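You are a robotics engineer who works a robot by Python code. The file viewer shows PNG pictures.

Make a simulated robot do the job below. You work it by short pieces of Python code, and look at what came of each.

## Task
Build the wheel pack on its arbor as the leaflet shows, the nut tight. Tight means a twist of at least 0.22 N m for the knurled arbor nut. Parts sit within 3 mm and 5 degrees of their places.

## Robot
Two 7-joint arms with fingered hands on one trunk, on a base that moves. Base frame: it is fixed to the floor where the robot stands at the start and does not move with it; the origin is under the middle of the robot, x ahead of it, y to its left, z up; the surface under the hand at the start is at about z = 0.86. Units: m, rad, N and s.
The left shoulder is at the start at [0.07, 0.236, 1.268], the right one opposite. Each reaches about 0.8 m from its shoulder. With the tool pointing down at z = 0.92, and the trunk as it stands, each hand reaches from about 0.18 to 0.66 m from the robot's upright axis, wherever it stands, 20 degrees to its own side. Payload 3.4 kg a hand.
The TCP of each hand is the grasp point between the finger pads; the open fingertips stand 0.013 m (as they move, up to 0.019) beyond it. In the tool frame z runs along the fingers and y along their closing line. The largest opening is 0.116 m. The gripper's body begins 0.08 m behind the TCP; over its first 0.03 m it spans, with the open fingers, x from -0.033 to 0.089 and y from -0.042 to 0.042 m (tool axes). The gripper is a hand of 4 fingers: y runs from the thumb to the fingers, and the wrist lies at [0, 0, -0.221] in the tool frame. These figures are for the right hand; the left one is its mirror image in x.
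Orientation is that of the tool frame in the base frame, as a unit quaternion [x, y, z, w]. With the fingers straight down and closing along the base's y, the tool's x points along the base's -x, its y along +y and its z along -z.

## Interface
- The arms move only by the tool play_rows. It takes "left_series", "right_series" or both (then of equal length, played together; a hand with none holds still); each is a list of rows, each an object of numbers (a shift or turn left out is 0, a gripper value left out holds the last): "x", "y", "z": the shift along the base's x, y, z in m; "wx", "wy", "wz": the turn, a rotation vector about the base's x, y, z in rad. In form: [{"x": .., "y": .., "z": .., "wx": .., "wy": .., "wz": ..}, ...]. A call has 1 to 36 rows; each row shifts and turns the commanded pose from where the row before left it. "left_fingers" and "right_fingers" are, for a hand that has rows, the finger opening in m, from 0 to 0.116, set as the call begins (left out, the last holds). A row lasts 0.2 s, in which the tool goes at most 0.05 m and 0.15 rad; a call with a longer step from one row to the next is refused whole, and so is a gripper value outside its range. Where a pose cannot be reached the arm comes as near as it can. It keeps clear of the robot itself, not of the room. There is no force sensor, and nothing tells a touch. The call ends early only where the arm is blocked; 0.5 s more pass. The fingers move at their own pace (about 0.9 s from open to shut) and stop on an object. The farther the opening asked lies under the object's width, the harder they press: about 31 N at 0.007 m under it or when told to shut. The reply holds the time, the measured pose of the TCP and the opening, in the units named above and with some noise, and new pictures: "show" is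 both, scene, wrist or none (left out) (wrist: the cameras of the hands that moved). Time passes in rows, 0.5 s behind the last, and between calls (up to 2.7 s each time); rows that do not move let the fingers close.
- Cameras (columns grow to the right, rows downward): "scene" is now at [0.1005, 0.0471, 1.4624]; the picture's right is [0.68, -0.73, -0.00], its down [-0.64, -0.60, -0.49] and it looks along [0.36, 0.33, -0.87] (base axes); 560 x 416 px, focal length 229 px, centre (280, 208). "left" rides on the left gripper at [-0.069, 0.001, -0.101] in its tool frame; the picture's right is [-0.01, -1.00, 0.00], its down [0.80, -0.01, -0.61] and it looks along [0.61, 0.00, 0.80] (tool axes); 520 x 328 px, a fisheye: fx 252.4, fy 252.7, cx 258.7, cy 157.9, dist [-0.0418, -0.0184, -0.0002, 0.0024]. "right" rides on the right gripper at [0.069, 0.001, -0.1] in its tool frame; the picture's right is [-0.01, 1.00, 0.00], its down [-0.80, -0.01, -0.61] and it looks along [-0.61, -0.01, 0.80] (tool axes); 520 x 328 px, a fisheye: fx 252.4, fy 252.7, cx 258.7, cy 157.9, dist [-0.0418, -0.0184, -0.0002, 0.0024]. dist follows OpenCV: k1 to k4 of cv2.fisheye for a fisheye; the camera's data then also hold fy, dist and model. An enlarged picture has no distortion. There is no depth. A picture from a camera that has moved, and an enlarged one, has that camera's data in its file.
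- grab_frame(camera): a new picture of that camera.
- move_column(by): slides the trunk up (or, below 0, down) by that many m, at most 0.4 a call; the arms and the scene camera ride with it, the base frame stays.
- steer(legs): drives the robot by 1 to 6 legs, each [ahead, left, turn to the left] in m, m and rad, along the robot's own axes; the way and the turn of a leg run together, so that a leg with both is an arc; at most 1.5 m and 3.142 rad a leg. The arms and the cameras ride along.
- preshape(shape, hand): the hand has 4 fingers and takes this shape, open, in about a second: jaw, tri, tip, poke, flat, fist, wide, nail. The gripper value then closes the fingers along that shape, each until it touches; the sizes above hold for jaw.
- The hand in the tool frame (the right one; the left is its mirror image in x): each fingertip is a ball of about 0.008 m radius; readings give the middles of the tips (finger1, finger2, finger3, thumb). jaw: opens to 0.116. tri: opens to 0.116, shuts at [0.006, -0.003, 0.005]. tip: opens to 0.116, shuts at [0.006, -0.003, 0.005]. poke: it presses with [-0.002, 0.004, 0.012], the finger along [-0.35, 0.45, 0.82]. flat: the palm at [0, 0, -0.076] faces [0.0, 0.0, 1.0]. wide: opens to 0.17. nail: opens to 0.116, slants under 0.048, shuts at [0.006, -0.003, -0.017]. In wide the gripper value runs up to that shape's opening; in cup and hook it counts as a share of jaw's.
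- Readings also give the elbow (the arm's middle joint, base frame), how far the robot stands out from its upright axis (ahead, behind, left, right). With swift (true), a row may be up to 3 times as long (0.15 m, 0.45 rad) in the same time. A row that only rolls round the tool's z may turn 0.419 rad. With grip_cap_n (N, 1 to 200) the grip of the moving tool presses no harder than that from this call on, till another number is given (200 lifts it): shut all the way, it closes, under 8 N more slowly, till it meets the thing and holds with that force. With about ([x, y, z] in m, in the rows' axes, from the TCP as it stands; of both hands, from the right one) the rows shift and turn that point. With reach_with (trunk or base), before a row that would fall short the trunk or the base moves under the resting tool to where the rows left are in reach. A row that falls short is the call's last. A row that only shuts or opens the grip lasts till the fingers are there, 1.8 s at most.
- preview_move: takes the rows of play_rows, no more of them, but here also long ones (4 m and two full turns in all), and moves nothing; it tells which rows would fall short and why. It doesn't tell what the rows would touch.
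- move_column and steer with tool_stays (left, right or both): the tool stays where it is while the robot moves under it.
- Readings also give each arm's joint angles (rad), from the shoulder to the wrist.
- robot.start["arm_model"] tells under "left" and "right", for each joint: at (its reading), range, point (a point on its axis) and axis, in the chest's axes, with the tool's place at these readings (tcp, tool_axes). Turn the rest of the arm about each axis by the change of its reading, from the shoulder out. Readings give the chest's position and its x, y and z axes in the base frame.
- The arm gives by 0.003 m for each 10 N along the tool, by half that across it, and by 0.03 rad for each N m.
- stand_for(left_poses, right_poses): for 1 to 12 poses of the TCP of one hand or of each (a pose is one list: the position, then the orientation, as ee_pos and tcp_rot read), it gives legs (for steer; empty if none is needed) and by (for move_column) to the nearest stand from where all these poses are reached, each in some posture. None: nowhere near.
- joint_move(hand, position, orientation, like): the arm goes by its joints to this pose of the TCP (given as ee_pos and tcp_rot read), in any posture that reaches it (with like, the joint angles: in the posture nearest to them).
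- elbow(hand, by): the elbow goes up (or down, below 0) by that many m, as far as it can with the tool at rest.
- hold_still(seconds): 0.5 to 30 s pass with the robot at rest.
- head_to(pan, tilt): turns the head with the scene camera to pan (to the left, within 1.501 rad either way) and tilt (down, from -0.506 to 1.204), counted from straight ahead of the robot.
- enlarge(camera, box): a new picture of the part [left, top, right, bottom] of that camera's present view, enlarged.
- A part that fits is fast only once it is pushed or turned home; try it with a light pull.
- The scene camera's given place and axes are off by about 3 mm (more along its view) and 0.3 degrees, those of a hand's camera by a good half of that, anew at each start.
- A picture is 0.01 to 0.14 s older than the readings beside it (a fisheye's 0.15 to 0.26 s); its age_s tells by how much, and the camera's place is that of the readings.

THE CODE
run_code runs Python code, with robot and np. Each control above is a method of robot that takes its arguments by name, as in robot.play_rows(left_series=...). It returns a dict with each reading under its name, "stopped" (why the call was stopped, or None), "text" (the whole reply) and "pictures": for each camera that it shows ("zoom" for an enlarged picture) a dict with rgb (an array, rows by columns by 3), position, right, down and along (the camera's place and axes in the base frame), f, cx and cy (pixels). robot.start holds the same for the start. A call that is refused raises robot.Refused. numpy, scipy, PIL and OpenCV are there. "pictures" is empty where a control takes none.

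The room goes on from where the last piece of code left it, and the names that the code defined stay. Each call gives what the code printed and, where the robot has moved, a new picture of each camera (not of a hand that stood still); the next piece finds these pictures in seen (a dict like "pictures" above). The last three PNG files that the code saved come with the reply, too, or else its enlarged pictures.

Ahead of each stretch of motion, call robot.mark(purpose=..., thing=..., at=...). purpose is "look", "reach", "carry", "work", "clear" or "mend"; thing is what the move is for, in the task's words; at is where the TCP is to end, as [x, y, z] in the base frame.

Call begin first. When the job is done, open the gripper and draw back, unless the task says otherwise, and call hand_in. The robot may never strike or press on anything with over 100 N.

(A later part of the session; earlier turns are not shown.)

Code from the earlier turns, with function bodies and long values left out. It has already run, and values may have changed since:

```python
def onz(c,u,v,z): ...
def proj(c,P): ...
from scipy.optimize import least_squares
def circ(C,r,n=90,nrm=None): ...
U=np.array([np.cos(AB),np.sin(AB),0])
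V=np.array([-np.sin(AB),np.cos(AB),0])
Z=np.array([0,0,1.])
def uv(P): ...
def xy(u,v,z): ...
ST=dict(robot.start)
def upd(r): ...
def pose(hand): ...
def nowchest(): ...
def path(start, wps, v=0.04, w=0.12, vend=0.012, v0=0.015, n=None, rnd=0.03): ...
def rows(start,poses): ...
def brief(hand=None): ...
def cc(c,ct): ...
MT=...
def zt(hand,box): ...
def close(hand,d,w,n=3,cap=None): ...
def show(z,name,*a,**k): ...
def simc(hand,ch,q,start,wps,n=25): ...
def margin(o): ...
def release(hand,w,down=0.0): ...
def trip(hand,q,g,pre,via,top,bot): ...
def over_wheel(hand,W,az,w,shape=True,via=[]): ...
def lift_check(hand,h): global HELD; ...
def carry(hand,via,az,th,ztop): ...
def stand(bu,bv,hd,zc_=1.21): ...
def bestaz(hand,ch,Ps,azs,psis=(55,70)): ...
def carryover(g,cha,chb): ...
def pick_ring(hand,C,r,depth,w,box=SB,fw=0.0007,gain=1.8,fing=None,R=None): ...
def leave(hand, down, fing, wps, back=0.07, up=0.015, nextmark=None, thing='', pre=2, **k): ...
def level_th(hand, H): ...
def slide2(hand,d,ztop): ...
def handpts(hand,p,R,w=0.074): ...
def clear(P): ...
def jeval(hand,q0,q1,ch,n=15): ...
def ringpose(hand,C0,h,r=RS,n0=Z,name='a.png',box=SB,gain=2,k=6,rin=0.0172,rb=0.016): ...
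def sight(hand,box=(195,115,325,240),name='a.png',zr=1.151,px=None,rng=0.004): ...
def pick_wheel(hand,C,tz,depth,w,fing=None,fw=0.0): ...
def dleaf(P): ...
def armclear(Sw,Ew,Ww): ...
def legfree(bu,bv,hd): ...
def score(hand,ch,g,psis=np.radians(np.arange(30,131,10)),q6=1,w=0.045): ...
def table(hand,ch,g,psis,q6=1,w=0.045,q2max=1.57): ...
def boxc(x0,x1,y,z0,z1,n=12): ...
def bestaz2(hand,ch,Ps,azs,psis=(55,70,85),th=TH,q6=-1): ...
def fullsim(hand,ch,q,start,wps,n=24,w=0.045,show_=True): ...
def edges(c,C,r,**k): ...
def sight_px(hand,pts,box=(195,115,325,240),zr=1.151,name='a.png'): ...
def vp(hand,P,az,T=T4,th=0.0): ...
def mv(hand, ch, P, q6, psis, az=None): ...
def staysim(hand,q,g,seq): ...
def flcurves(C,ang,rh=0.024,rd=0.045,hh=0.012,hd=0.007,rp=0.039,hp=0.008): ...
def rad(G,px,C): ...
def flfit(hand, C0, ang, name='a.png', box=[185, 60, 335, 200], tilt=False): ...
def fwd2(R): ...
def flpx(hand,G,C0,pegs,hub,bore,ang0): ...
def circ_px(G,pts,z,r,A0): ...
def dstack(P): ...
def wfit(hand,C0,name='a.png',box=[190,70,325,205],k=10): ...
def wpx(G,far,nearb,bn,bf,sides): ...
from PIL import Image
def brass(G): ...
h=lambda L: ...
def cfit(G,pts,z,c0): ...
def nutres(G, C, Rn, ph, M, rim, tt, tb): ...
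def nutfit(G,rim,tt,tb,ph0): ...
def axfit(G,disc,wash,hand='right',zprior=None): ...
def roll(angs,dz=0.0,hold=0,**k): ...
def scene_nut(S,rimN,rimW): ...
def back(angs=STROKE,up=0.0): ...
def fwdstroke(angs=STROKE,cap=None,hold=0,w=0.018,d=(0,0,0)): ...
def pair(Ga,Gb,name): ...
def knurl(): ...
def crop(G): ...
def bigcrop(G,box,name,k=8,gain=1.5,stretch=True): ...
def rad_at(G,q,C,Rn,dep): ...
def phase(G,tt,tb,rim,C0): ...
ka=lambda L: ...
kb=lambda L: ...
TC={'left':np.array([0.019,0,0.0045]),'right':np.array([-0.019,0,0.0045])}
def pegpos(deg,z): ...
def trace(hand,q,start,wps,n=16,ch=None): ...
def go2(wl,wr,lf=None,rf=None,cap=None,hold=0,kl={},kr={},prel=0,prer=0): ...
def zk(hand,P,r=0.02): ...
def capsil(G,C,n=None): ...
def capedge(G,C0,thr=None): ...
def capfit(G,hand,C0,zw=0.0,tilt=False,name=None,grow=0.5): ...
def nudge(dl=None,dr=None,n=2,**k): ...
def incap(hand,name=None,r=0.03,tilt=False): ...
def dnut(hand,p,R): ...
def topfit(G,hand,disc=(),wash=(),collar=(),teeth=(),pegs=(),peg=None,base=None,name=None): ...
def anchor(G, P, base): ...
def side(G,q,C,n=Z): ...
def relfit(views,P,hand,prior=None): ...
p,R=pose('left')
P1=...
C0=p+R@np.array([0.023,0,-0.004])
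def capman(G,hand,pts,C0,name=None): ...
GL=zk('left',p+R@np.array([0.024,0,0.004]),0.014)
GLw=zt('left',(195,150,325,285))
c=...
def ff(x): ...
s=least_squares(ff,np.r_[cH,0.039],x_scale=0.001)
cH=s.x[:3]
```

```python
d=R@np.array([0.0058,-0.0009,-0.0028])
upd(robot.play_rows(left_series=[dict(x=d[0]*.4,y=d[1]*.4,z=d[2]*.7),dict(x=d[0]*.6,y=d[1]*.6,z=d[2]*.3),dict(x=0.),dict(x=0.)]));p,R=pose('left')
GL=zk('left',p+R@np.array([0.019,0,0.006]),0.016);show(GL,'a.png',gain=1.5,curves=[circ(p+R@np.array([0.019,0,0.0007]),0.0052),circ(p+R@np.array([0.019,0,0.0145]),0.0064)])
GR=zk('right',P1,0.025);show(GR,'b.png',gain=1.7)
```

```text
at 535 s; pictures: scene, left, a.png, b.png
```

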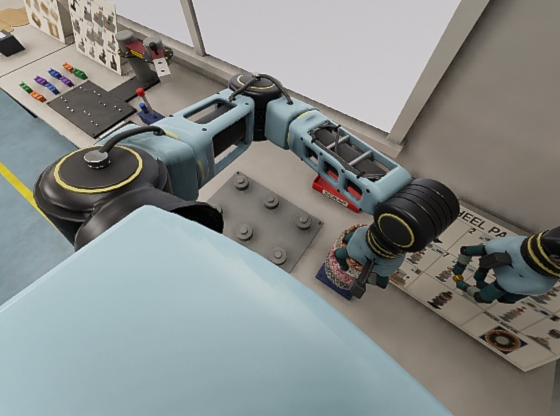

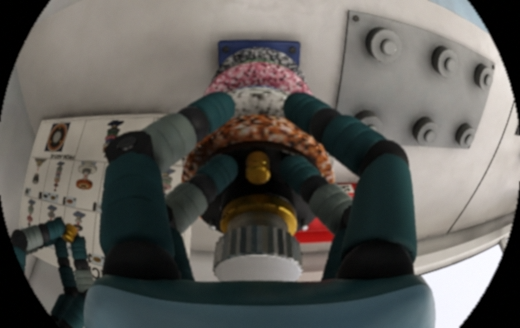

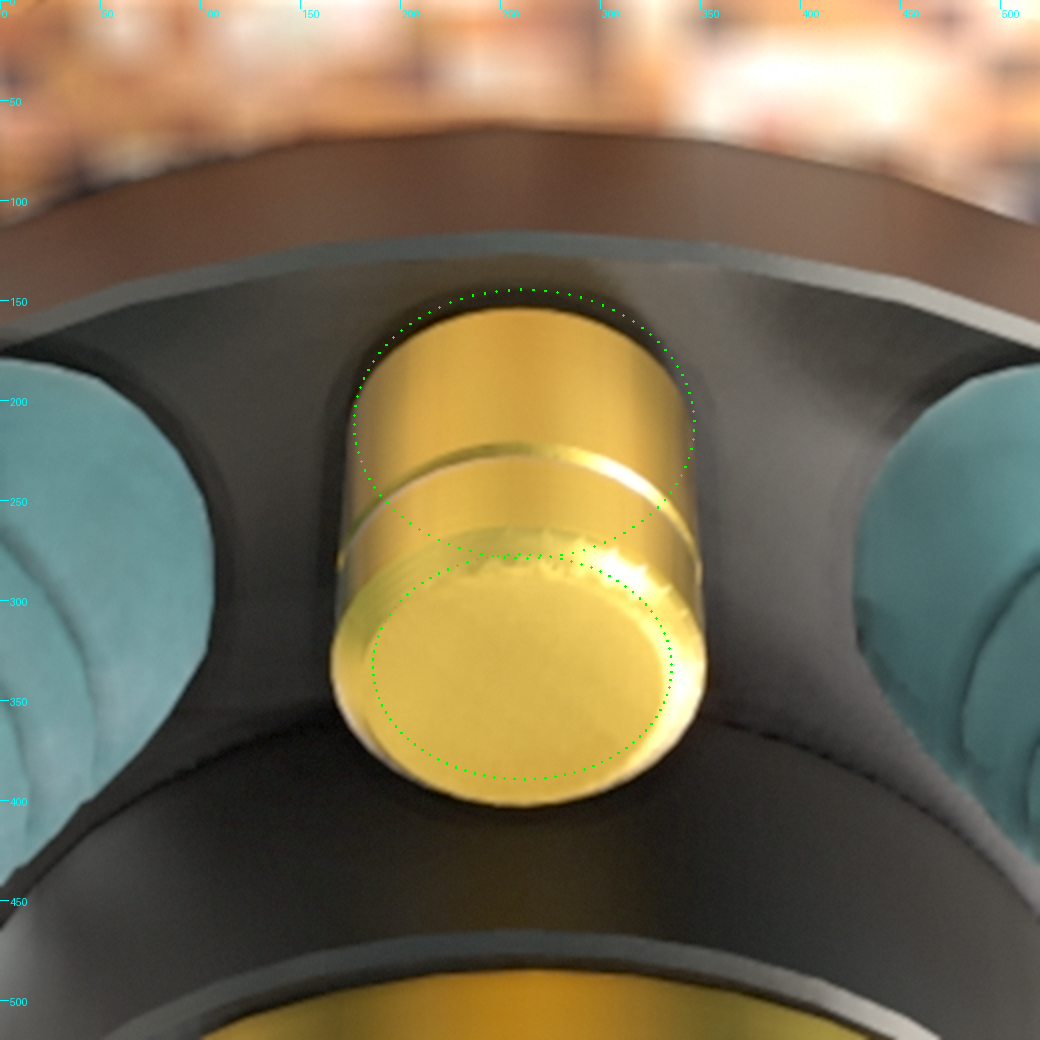

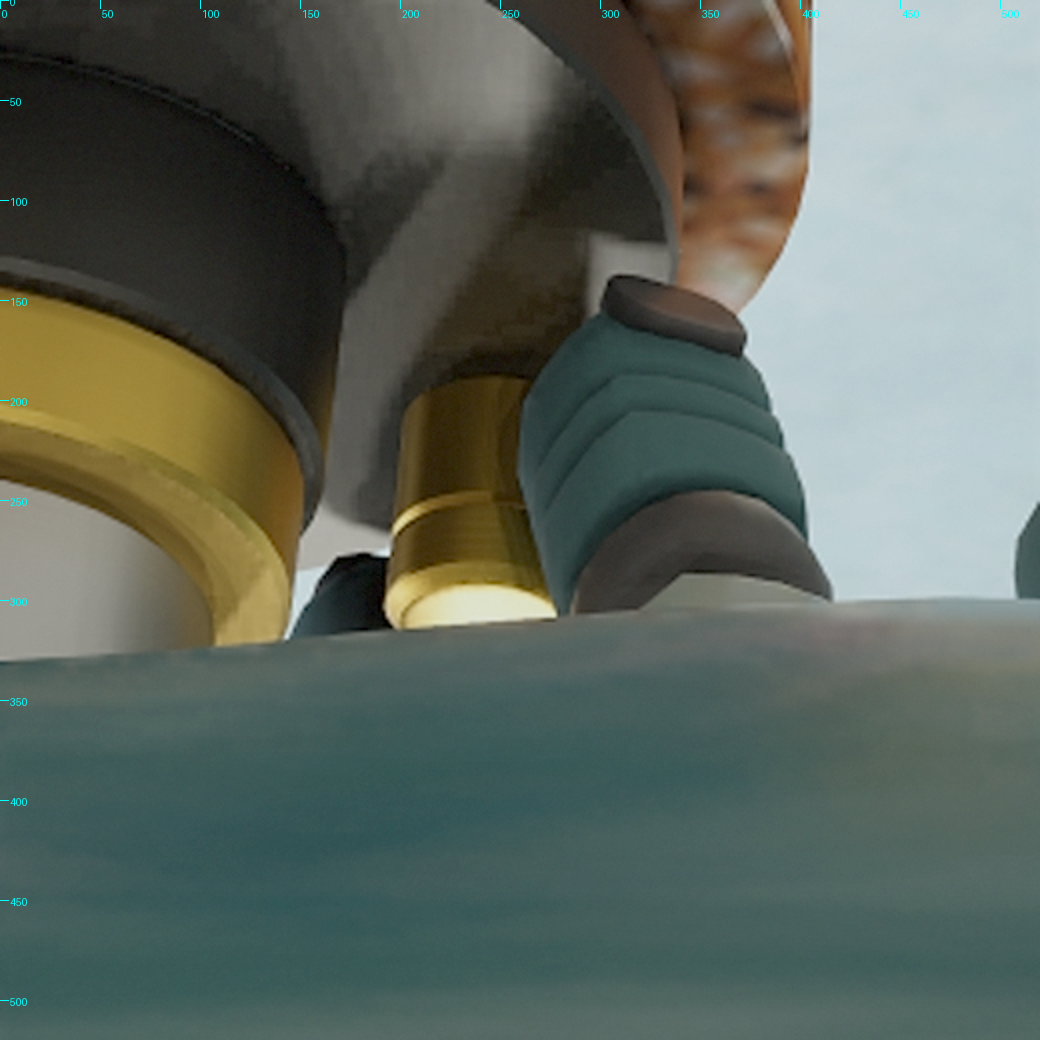

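```python
nudge((1.2,0.2,0),None,n=0)
upd(robot.play_rows(left_series=[dict(x=0.)],left_fingers=0.002,grip_cap_n=6))
print(ST['left_fingertips'])
GLa=zt('left',(225,135,295,205));GRa=zk('right',P1,0.02)
robot.mark(purpose='work',thing='brass cap',at=(pose('left')[0]-0.002*Z).tolist())
ok=abs(ST['left_fingertips'][1][1]-ST['left_fingertips'][2][1])>0.02
if ok: upd(robot.play_rows(left_series=[dict(z=-0.0015),dict(z=-0.0015),dict(z=-0.0015),dict(x=0.)]))
brief('left');print(ST['left_fingertips'])
GL=zt('left',(225,135,295,205));GR=zk('right',P1,0.02)
def side2(Ga,Gb,name,gain=1.5):
    im=np.hstack([Ga['rgb'],Gb['rgb']]);im=(255*(im/255.)**(1/gain)).astype(np.uint8);Image.fromarray(im).resize((int(im.shape[1]*1.5),int(im.shape[0]*1.5)),Image.BICUBIC).save(name)
side2(GLa,GL,'a.png');side2(GRa,GR,'b.png',1.8)
```

```text
[[-0.0195, 0.0063, 0.0035], [0.0181, 0.0127, 0.004], [0.0194, -0.0111, 0.005], [-0.0183, -0.0066, 0.0038]]
left tcp [0.251  0.3318 1.1306] pinch uv [0.3618 0.2358 1.1257] tilt 0.4 w 0.0042 q [1.281, 0.412, -1.504, 2.187, 1.318, -1.682, 0.312] elb [0.4  0.53 1.33]
t 537.6 base [-0.0444, 0.2612, 0.191] chest [-0.0379, 0.2609, 1.4007] stopped None
[[-0.0193, 0.0057, 0.0037], [0.0181, 0.0127, 0.004], [0.0189, -0.0117, 0.0036], [-0.0183, -0.0066, 0.0038]]
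at 538 s; pictures: scene, left, a.png, b.png
```

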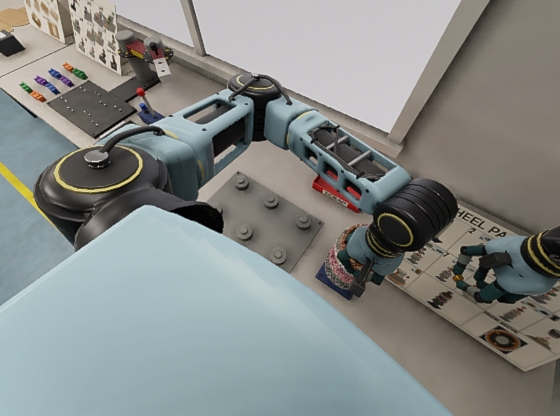

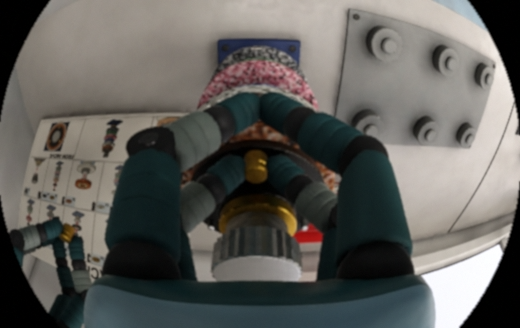

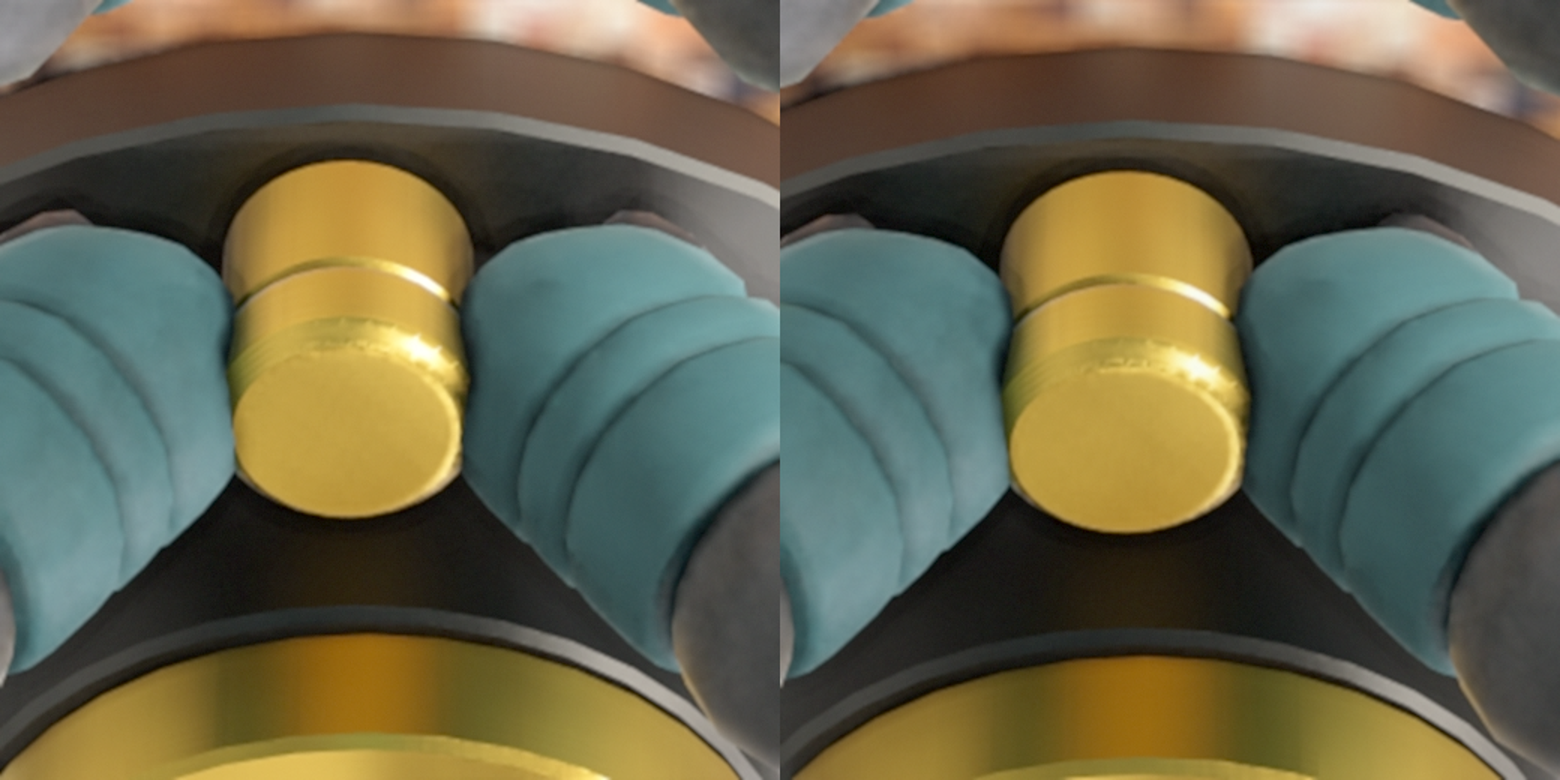

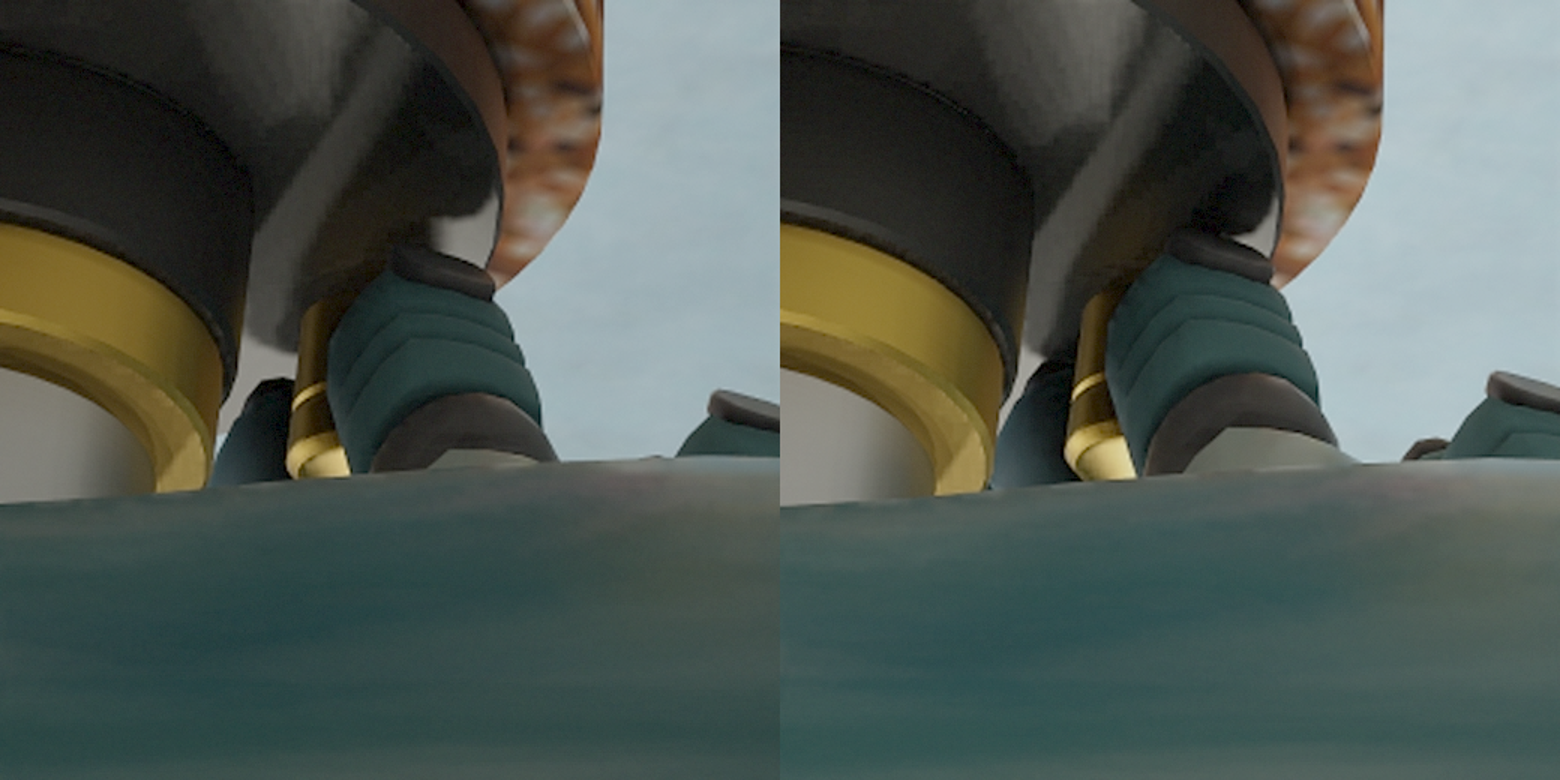

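```python
GLa,GRa=GL,GR
upd(robot.play_rows(left_series=[dict(z=-0.0015),dict(z=-0.0015),dict(x=0.)]))
brief('left');print(ST['left_fingertips'])
GL=zt('left',(225,135,295,205));GR=zk('right',P1,0.02)
side2(GLa,GL,'a.png');side2(GRa,GR,'b.png',1.8)
```

```text
left tcp [0.2491 0.3312 1.1301] pinch uv [0.3599 0.2358 1.1253] tilt 0.7 w 0.0046 q [1.281, 0.41, -1.508, 2.189, 1.309, -1.681, 0.316] elb [0.4  0.53 1.33]
t 538.6 base [-0.0443, 0.2612, 0.191] chest [-0.0383, 0.2596, 1.4] stopped None
[[-0.0193, 0.0057, 0.0037], [0.0181, 0.0127, 0.004], [0.0195, -0.0094, 0.0033], [-0.0183, -0.0066, 0.0038]]
at 539 s; pictures: scene, a.png, b.png
```

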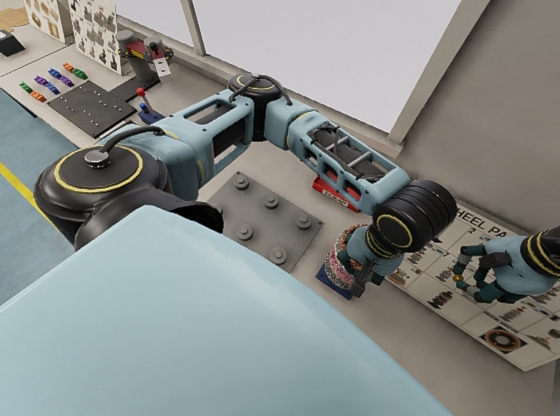

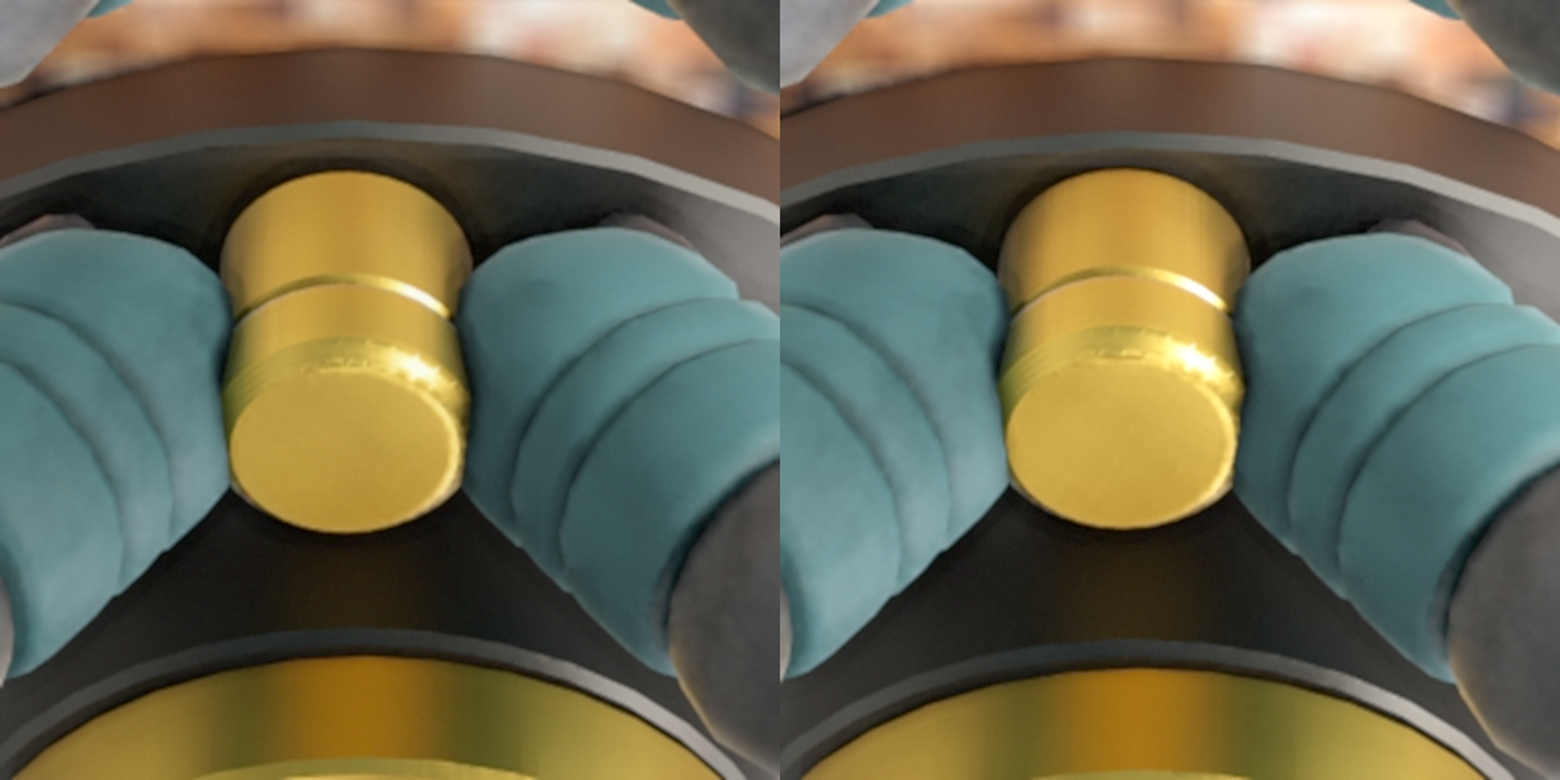

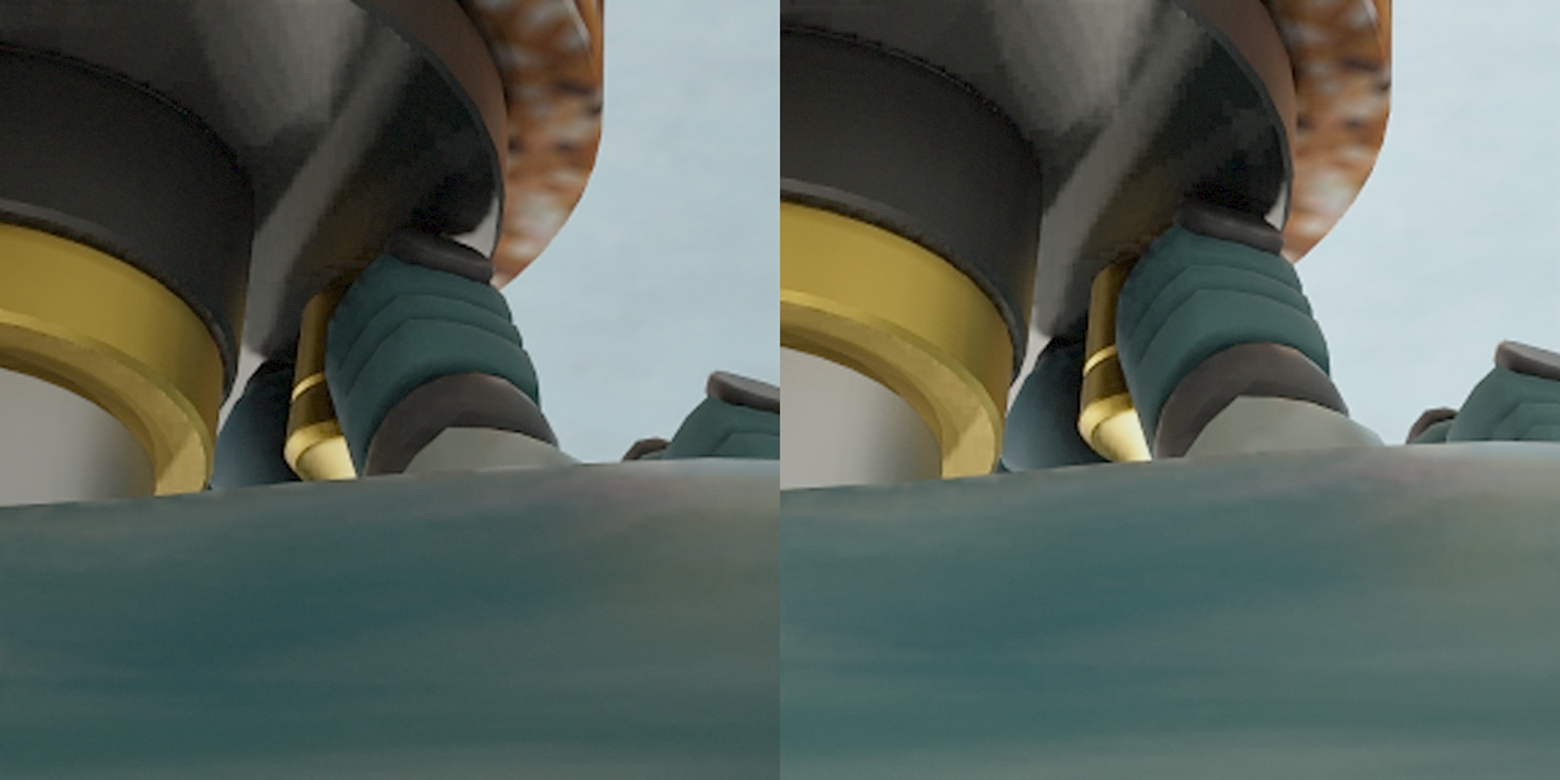

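```python
GLa,GRa=GL,GR
upd(robot.play_rows(left_series=[dict(z=0.003),dict(z=0.002),dict(z=0.0014),dict(x=0.)]))
brief('left');print(ST['left_fingertips'],robot.preview_move(left_series=[dict(x=0.)])['text'])
GL=zt('left',(225,135,295,205));GR=zk('right',P1,0.02)
side2(GLa,GL,'a.png');side2(GRa,GR,'b.png',1.8)
```

```text
left tcp [0.2487 0.3307 1.1318] pinch uv [0.3593 0.2355 1.1269] tilt 0.3 w 0.0042 q [1.283, 0.412, -1.501, 2.192, 1.319, -1.686, 0.318] elb [0.4  0.53 1.33]
t 539.7 base [-0.0443, 0.2612, 0.191] chest [-0.0362, 0.2602, 1.4003] stopped None
[[-0.0193, 0.0057, 0.0037], [0.0181, 0.0127, 0.004], [0.0177, -0.0109, 0.0043], [-0.0183, -0.0066, 0.0038]] every row is in reach
left fingertips at the last pose, as now bent (base frame): [[0.233, 0.32, 1.13], [0.271, 0.325, 1.13], [0.264, 0.348, 1.13], [0.229, 0.331, 1.129]]
at 540 s; pictures: scene, a.png, b.png
```

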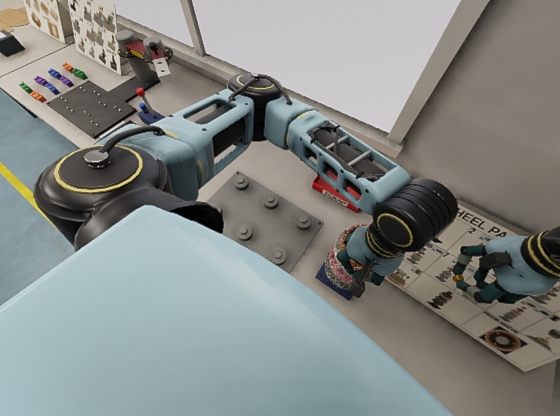

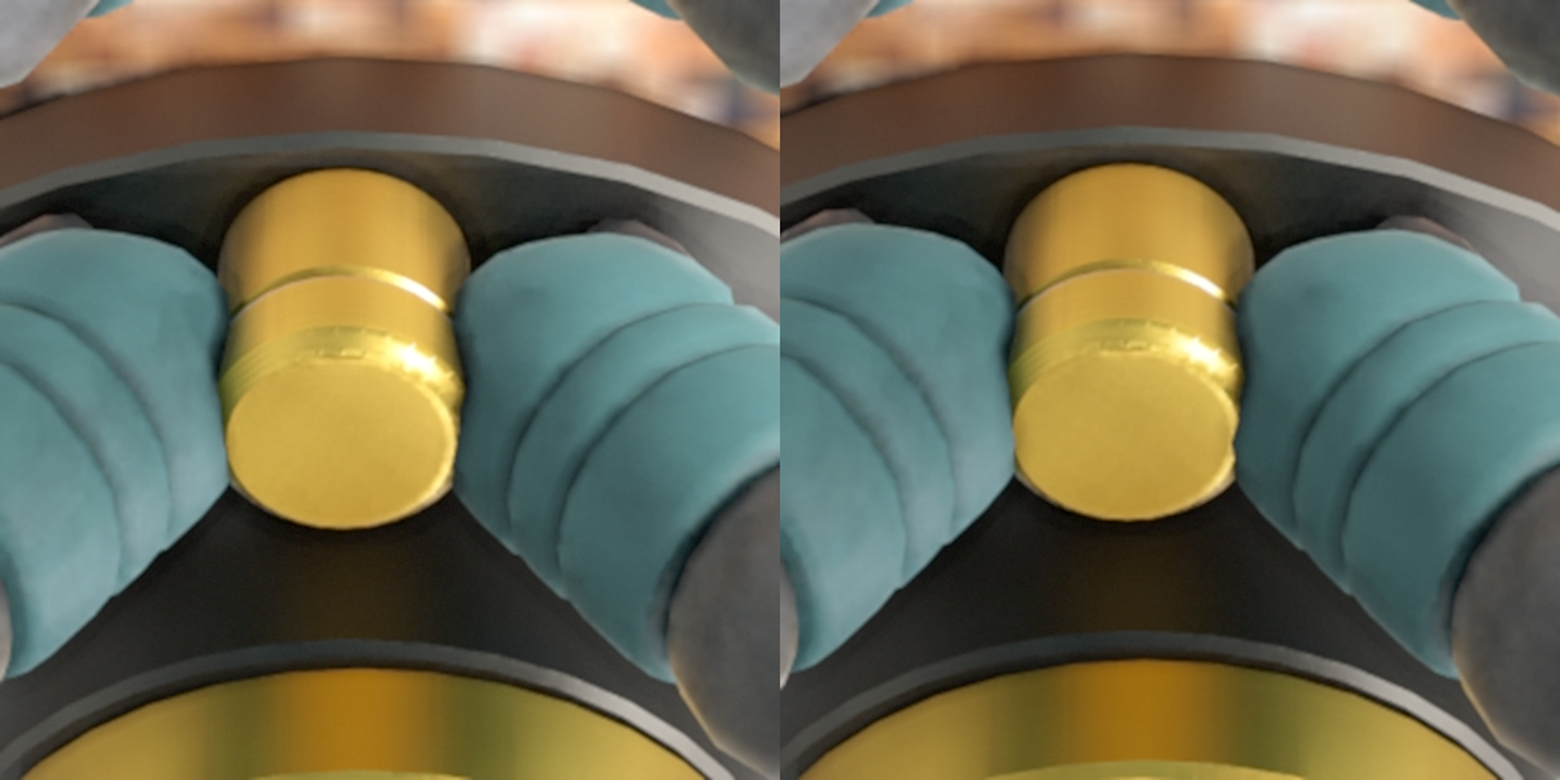

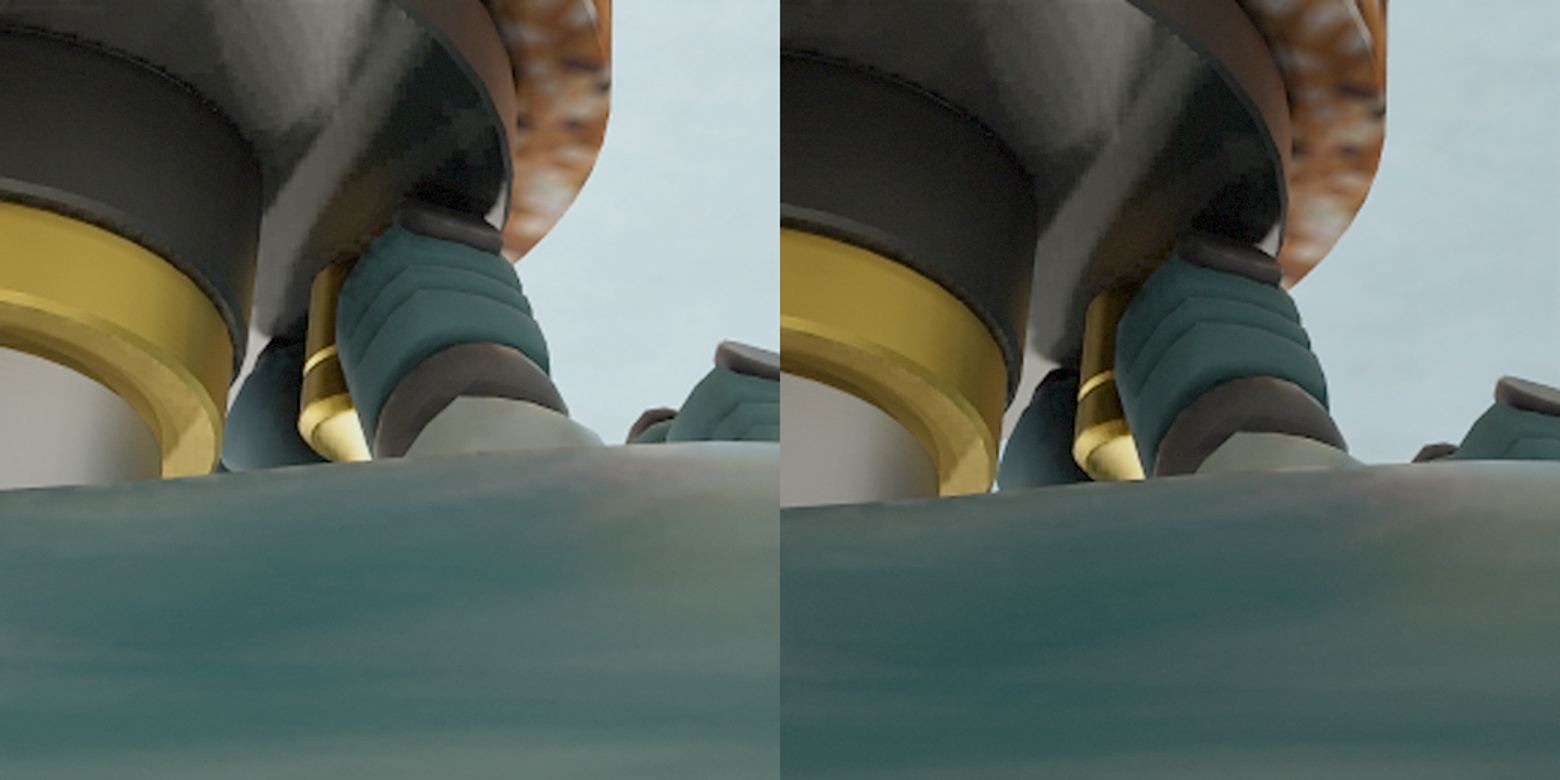

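```python
upd(robot.play_rows(left_series=[dict(z=0.001),dict(x=0.)]))
GLa=zt('left',(225,135,295,205));GRa=zk('right',P1,0.02);print(pose('left')[0])
robot.mark(purpose='clear',thing='brass cap',at=(pose('left')[0]+0.04*Z).tolist())
close('left',[0,0,0],0.024,n=2);print(pose('left')[0])
GL=zt('left',(225,135,295,205));GR=zk('right',P1,0.02)
side2(GLa,GL,'a.png');side2(GRa,GR,'b.png',1.8)
```

```text
[0.2511 0.3319 1.1328]
[0.2495 0.3314 1.1337]
at 541 s; pictures: scene, left, a.png, b.png
```

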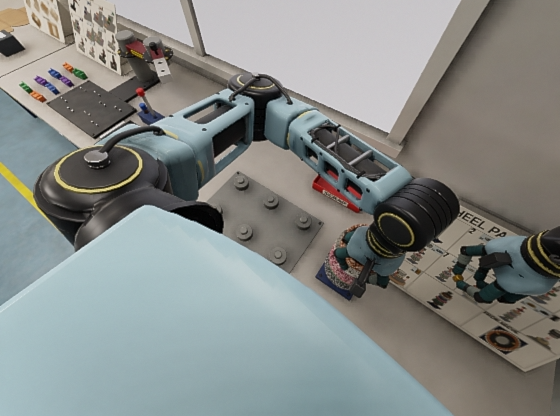

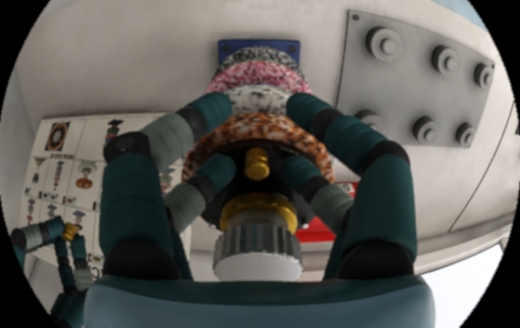

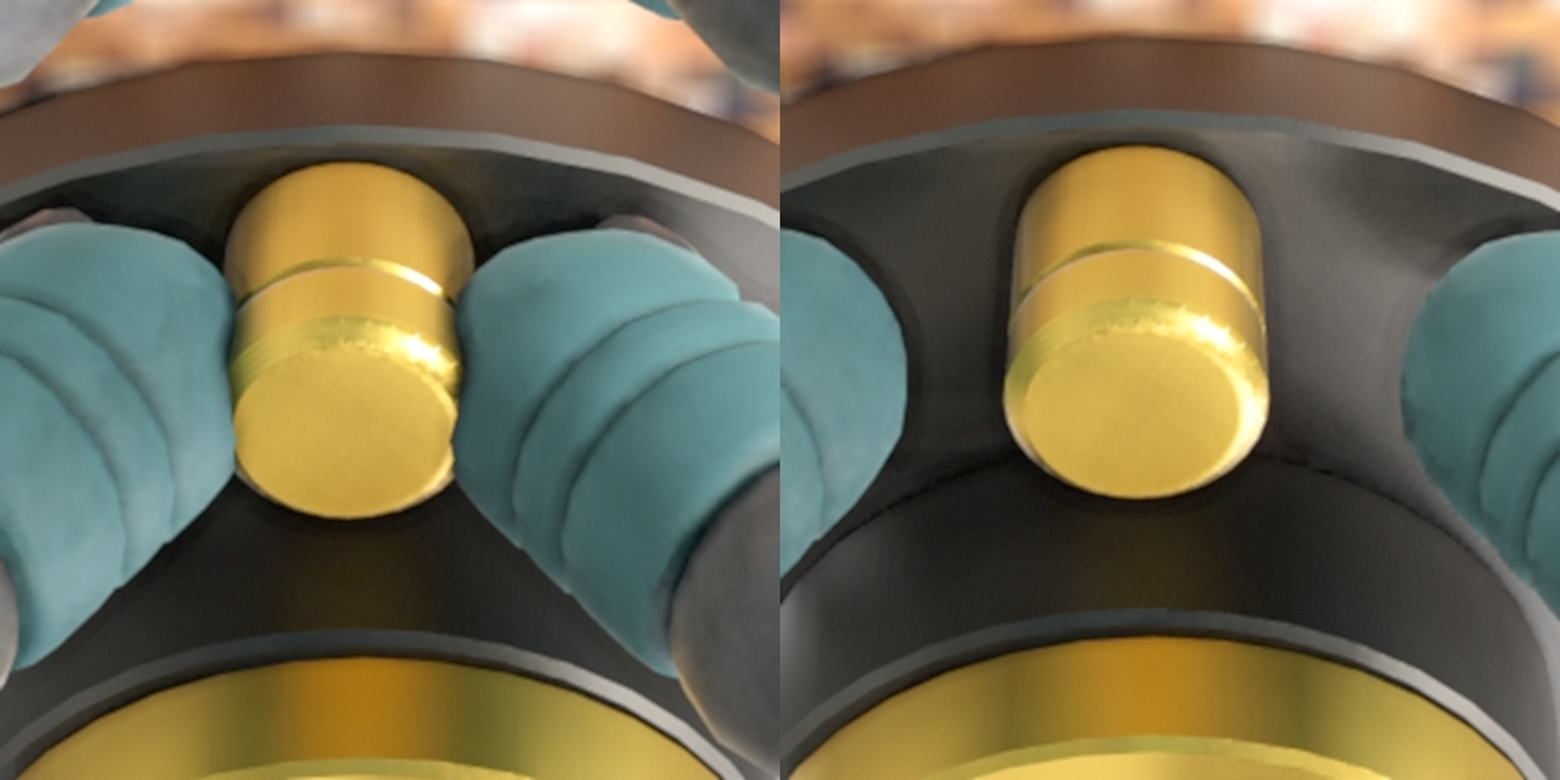

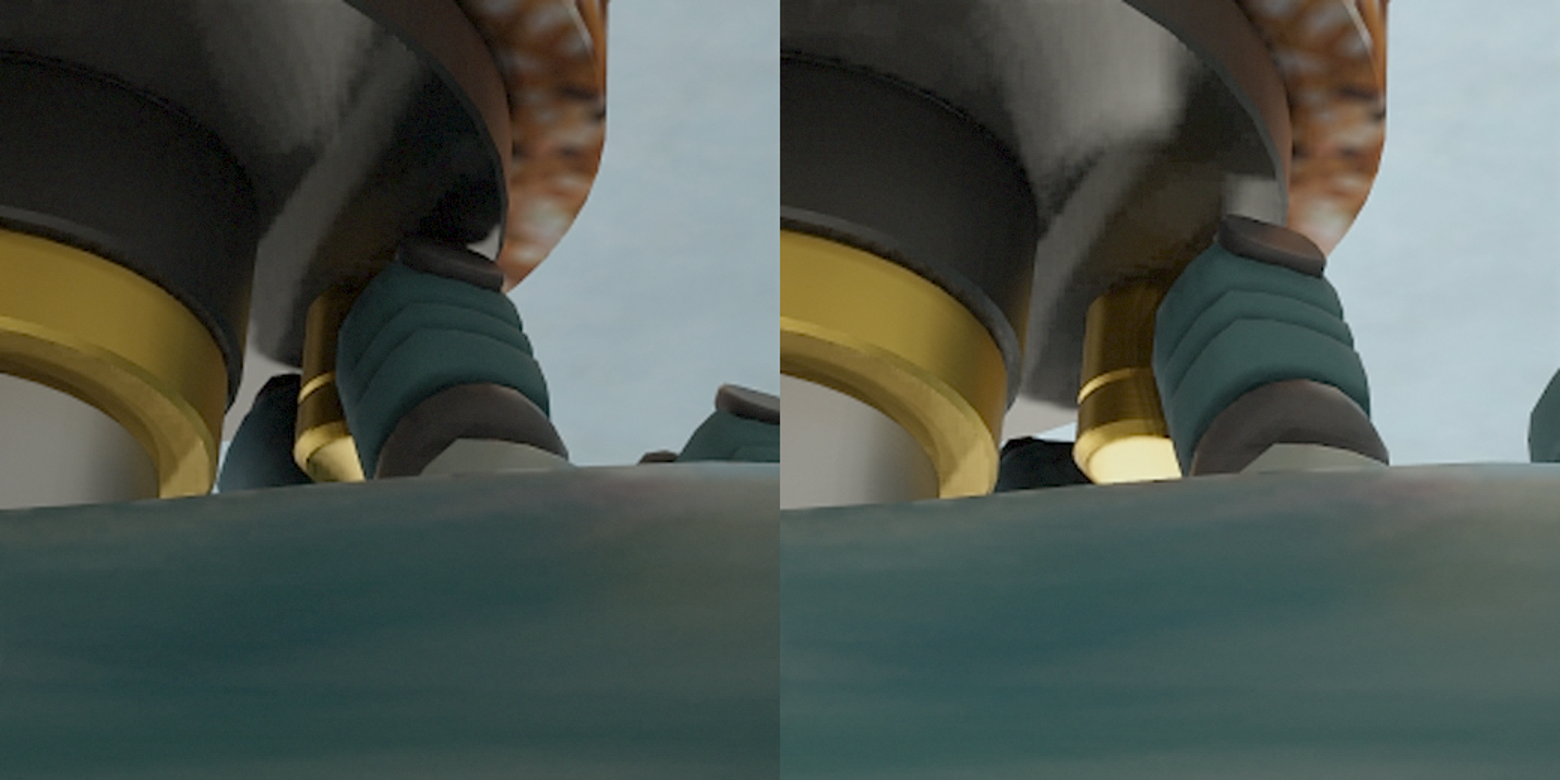

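```python
pl,Rl=pose('left');pr,Rr=pose('right');ch=nowchest()
g=robot.grab_frame(camera='left')['pictures']['left'];cL=cc(g,'left')
def camat(c,hand,p2,R2):
    p,R=pose(hand);M=R2@R.T;o=dict(c);o['position']=p2+R2@MT[hand]
    for k in ('right','down','along'): o[k]=M@c[k]
    return o
P2=pegpos(300,1.125)
for u,v,z,az in [(0.29,0.2365,1.16,-3.14),(0.28,0.25,1.17,-3.35),(0.27,0.25,1.16,-3.35),(0.27,0.27,1.17,-3.5)]:
    gL=vp('left',xy(u,v,z),az);c=camat(cL,'left',*gL);d=P2-c['position'];print((u,v,z,az),proj(c,P2).round(0),'dir',np.degrees(np.arctan2(-d@V,-d@U)).round(0),'elev',np.degrees(np.arcsin(-d[2]/np.linalg.norm(d))).round(0))
    fullsim('left',ch,np.array(ST['left_joint angles']),(pl,Rl),[gL],n=6)
wr=[vp('right',P2+0.028*Z+0.012*(0.5*U-0.866*V),-1.05,TC['right']),vp('right',P2+0.019*Z+0.001*(0.5*U-0.866*V),-1.05,TC['right'])]
fullsim('right',ch,np.array(ST['right_joint angles']),(pr,Rr),wr,n=8);print(np.round([dnut('right',*x) for x in path((pr,Rr),wr,n=10,rnd=0.01)],3))
wl=[(pl+0.016*Z-0.004*U,Rl),vp('left',xy(0.28,0.255,1.168),-3.35)]
a=rows((pl,Rl),path((pl,Rl),wl,v=0.025,v0=0.01,rnd=0.015));b=[dict(x=0.)]*2+rows((pr,Rr),path((pr,Rr),wr,v=0.03,vend=0.006,rnd=0.015));a+=[dict(x=0.)]*(len(b)-len(a))
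print(robot.preview_move(left_series=a,right_series=b)['text'])
```

```text
(0.29, 0.2365, 1.16, -3.14) [222. 233.] dir 170.0 elev 35.0
  marg/ok/q2max (0.2, True, 0.41) min|q6| 1.69 clear 0.137 at 0 elbow v 0.51 [ 1.31  0.34 -1.45  2.32  1.4  -1.76  0.51]
(0.28, 0.25, 1.17, -3.35) [240. 235.] dir 163.0 elev 35.0
  marg/ok/q2max (0.13, True, 0.41) min|q6| 1.70 clear 0.139 at 0 elbow v 0.52 [ 1.33  0.37 -1.43  2.38  1.45 -1.76  0.34]
(0.27, 0.25, 1.16, -3.35) [242. 248.] dir 164.0 elev 32.0
  marg/ok/q2max (0.11, True, 0.41) min|q6| 1.69 clear 0.138 at 0 elbow v 0.52 [ 1.31  0.36 -1.47  2.4   1.41 -1.75  0.37]
(0.27, 0.27, 1.17, -3.5) [247. 244.] dir 157.0 elev 33.0
  marg/ok/q2max (0.04, True, 0.44) min|q6| 1.69 clear 0.139 at 0 elbow v 0.53 [ 1.33  0.43 -1.44  2.47  1.46 -1.76  0.22]
  marg/ok/q2max (0.32, True, 0.8) min|q6| 1.67 clear 0.123 at 4 elbow v -0.19 [ 1.34  0.41 -1.43  1.89 -1.76  1.68  0.8 ]
[0.09  0.079 0.064 0.046 0.031 0.021 0.019 0.018 0.013 0.008]
every row is in reach
left fingertips at the last pose, as now bent (base frame): [[0.168, 0.309, 1.17], [0.206, 0.313, 1.17], [0.202, 0.353, 1.169], [0.164, 0.348, 1.169]]
right fingertips at the last pose, as now bent (base frame): [[0.357, 0.293, 1.143], [0.326, 0.316, 1.143], [0.342, 0.334, 1.143], [0.364, 0.303, 1.143]]
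at 541 s; pictures: scene
```

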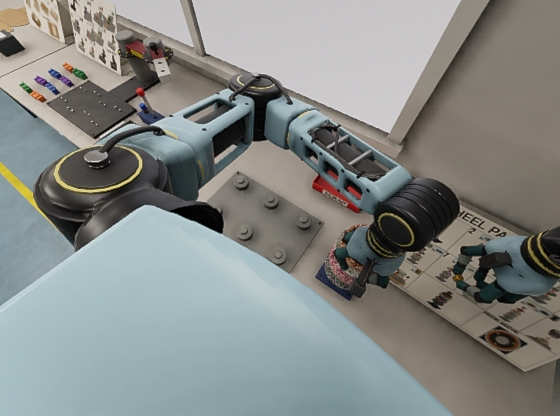

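```python
wl=[(pl+0.018*Z-0.004*U,Rl),vp('left',xy(0.285,0.232,1.163),-3.1)]
robot.mark(purpose='carry',thing='brass cap',at=vp('right',P2+0.002*Z,-1.05,TC['right'])[0].tolist())
go2(wl,wr,lf=0.06,hold=2,kl=dict(v=0.025,v0=0.01,rnd=0.015),kr=dict(v=0.03,vend=0.006,rnd=0.015),prer=2)
brief();print(ST['right_fingertips']);p,R=pose('right')
GR=zt('right',(195,125,325,255));show(GR,'a.png',gain=1.8)
GL=zk('left',P2+0.008*Z,0.03);show(GL,'b.png',gain=1.6)
```

```text
left tcp [0.1965 0.3107 1.1689] pinch uv [0.3034 0.2337 1.1639] tilt 0.4 w 0.0594 q [1.382, 0.314, -1.491, 2.32, 1.445, -1.707, 0.593] elb [0.41 0.51 1.36]
right tcp [0.3476 0.3119 1.1466] pinch uv [0.4188 0.2029 1.1416] tilt 0.2 w 0.0008 q [1.33, 0.41, -1.435, 1.895, -1.772, 1.674, 0.808] elb [ 0.33 -0.1   1.34]
t 544.4 base [-0.0443, 0.2612, 0.191] chest [-0.0369, 0.2599, 1.4026] stopped None
[[0.019, 0.007, 0.0037], [-0.0196, 0.0107, 0.004], [-0.0191, -0.0121, 0.0041], [0.0178, -0.0045, 0.0042]]
at 544 s; pictures: scene, right, left, a.png, b.png
```

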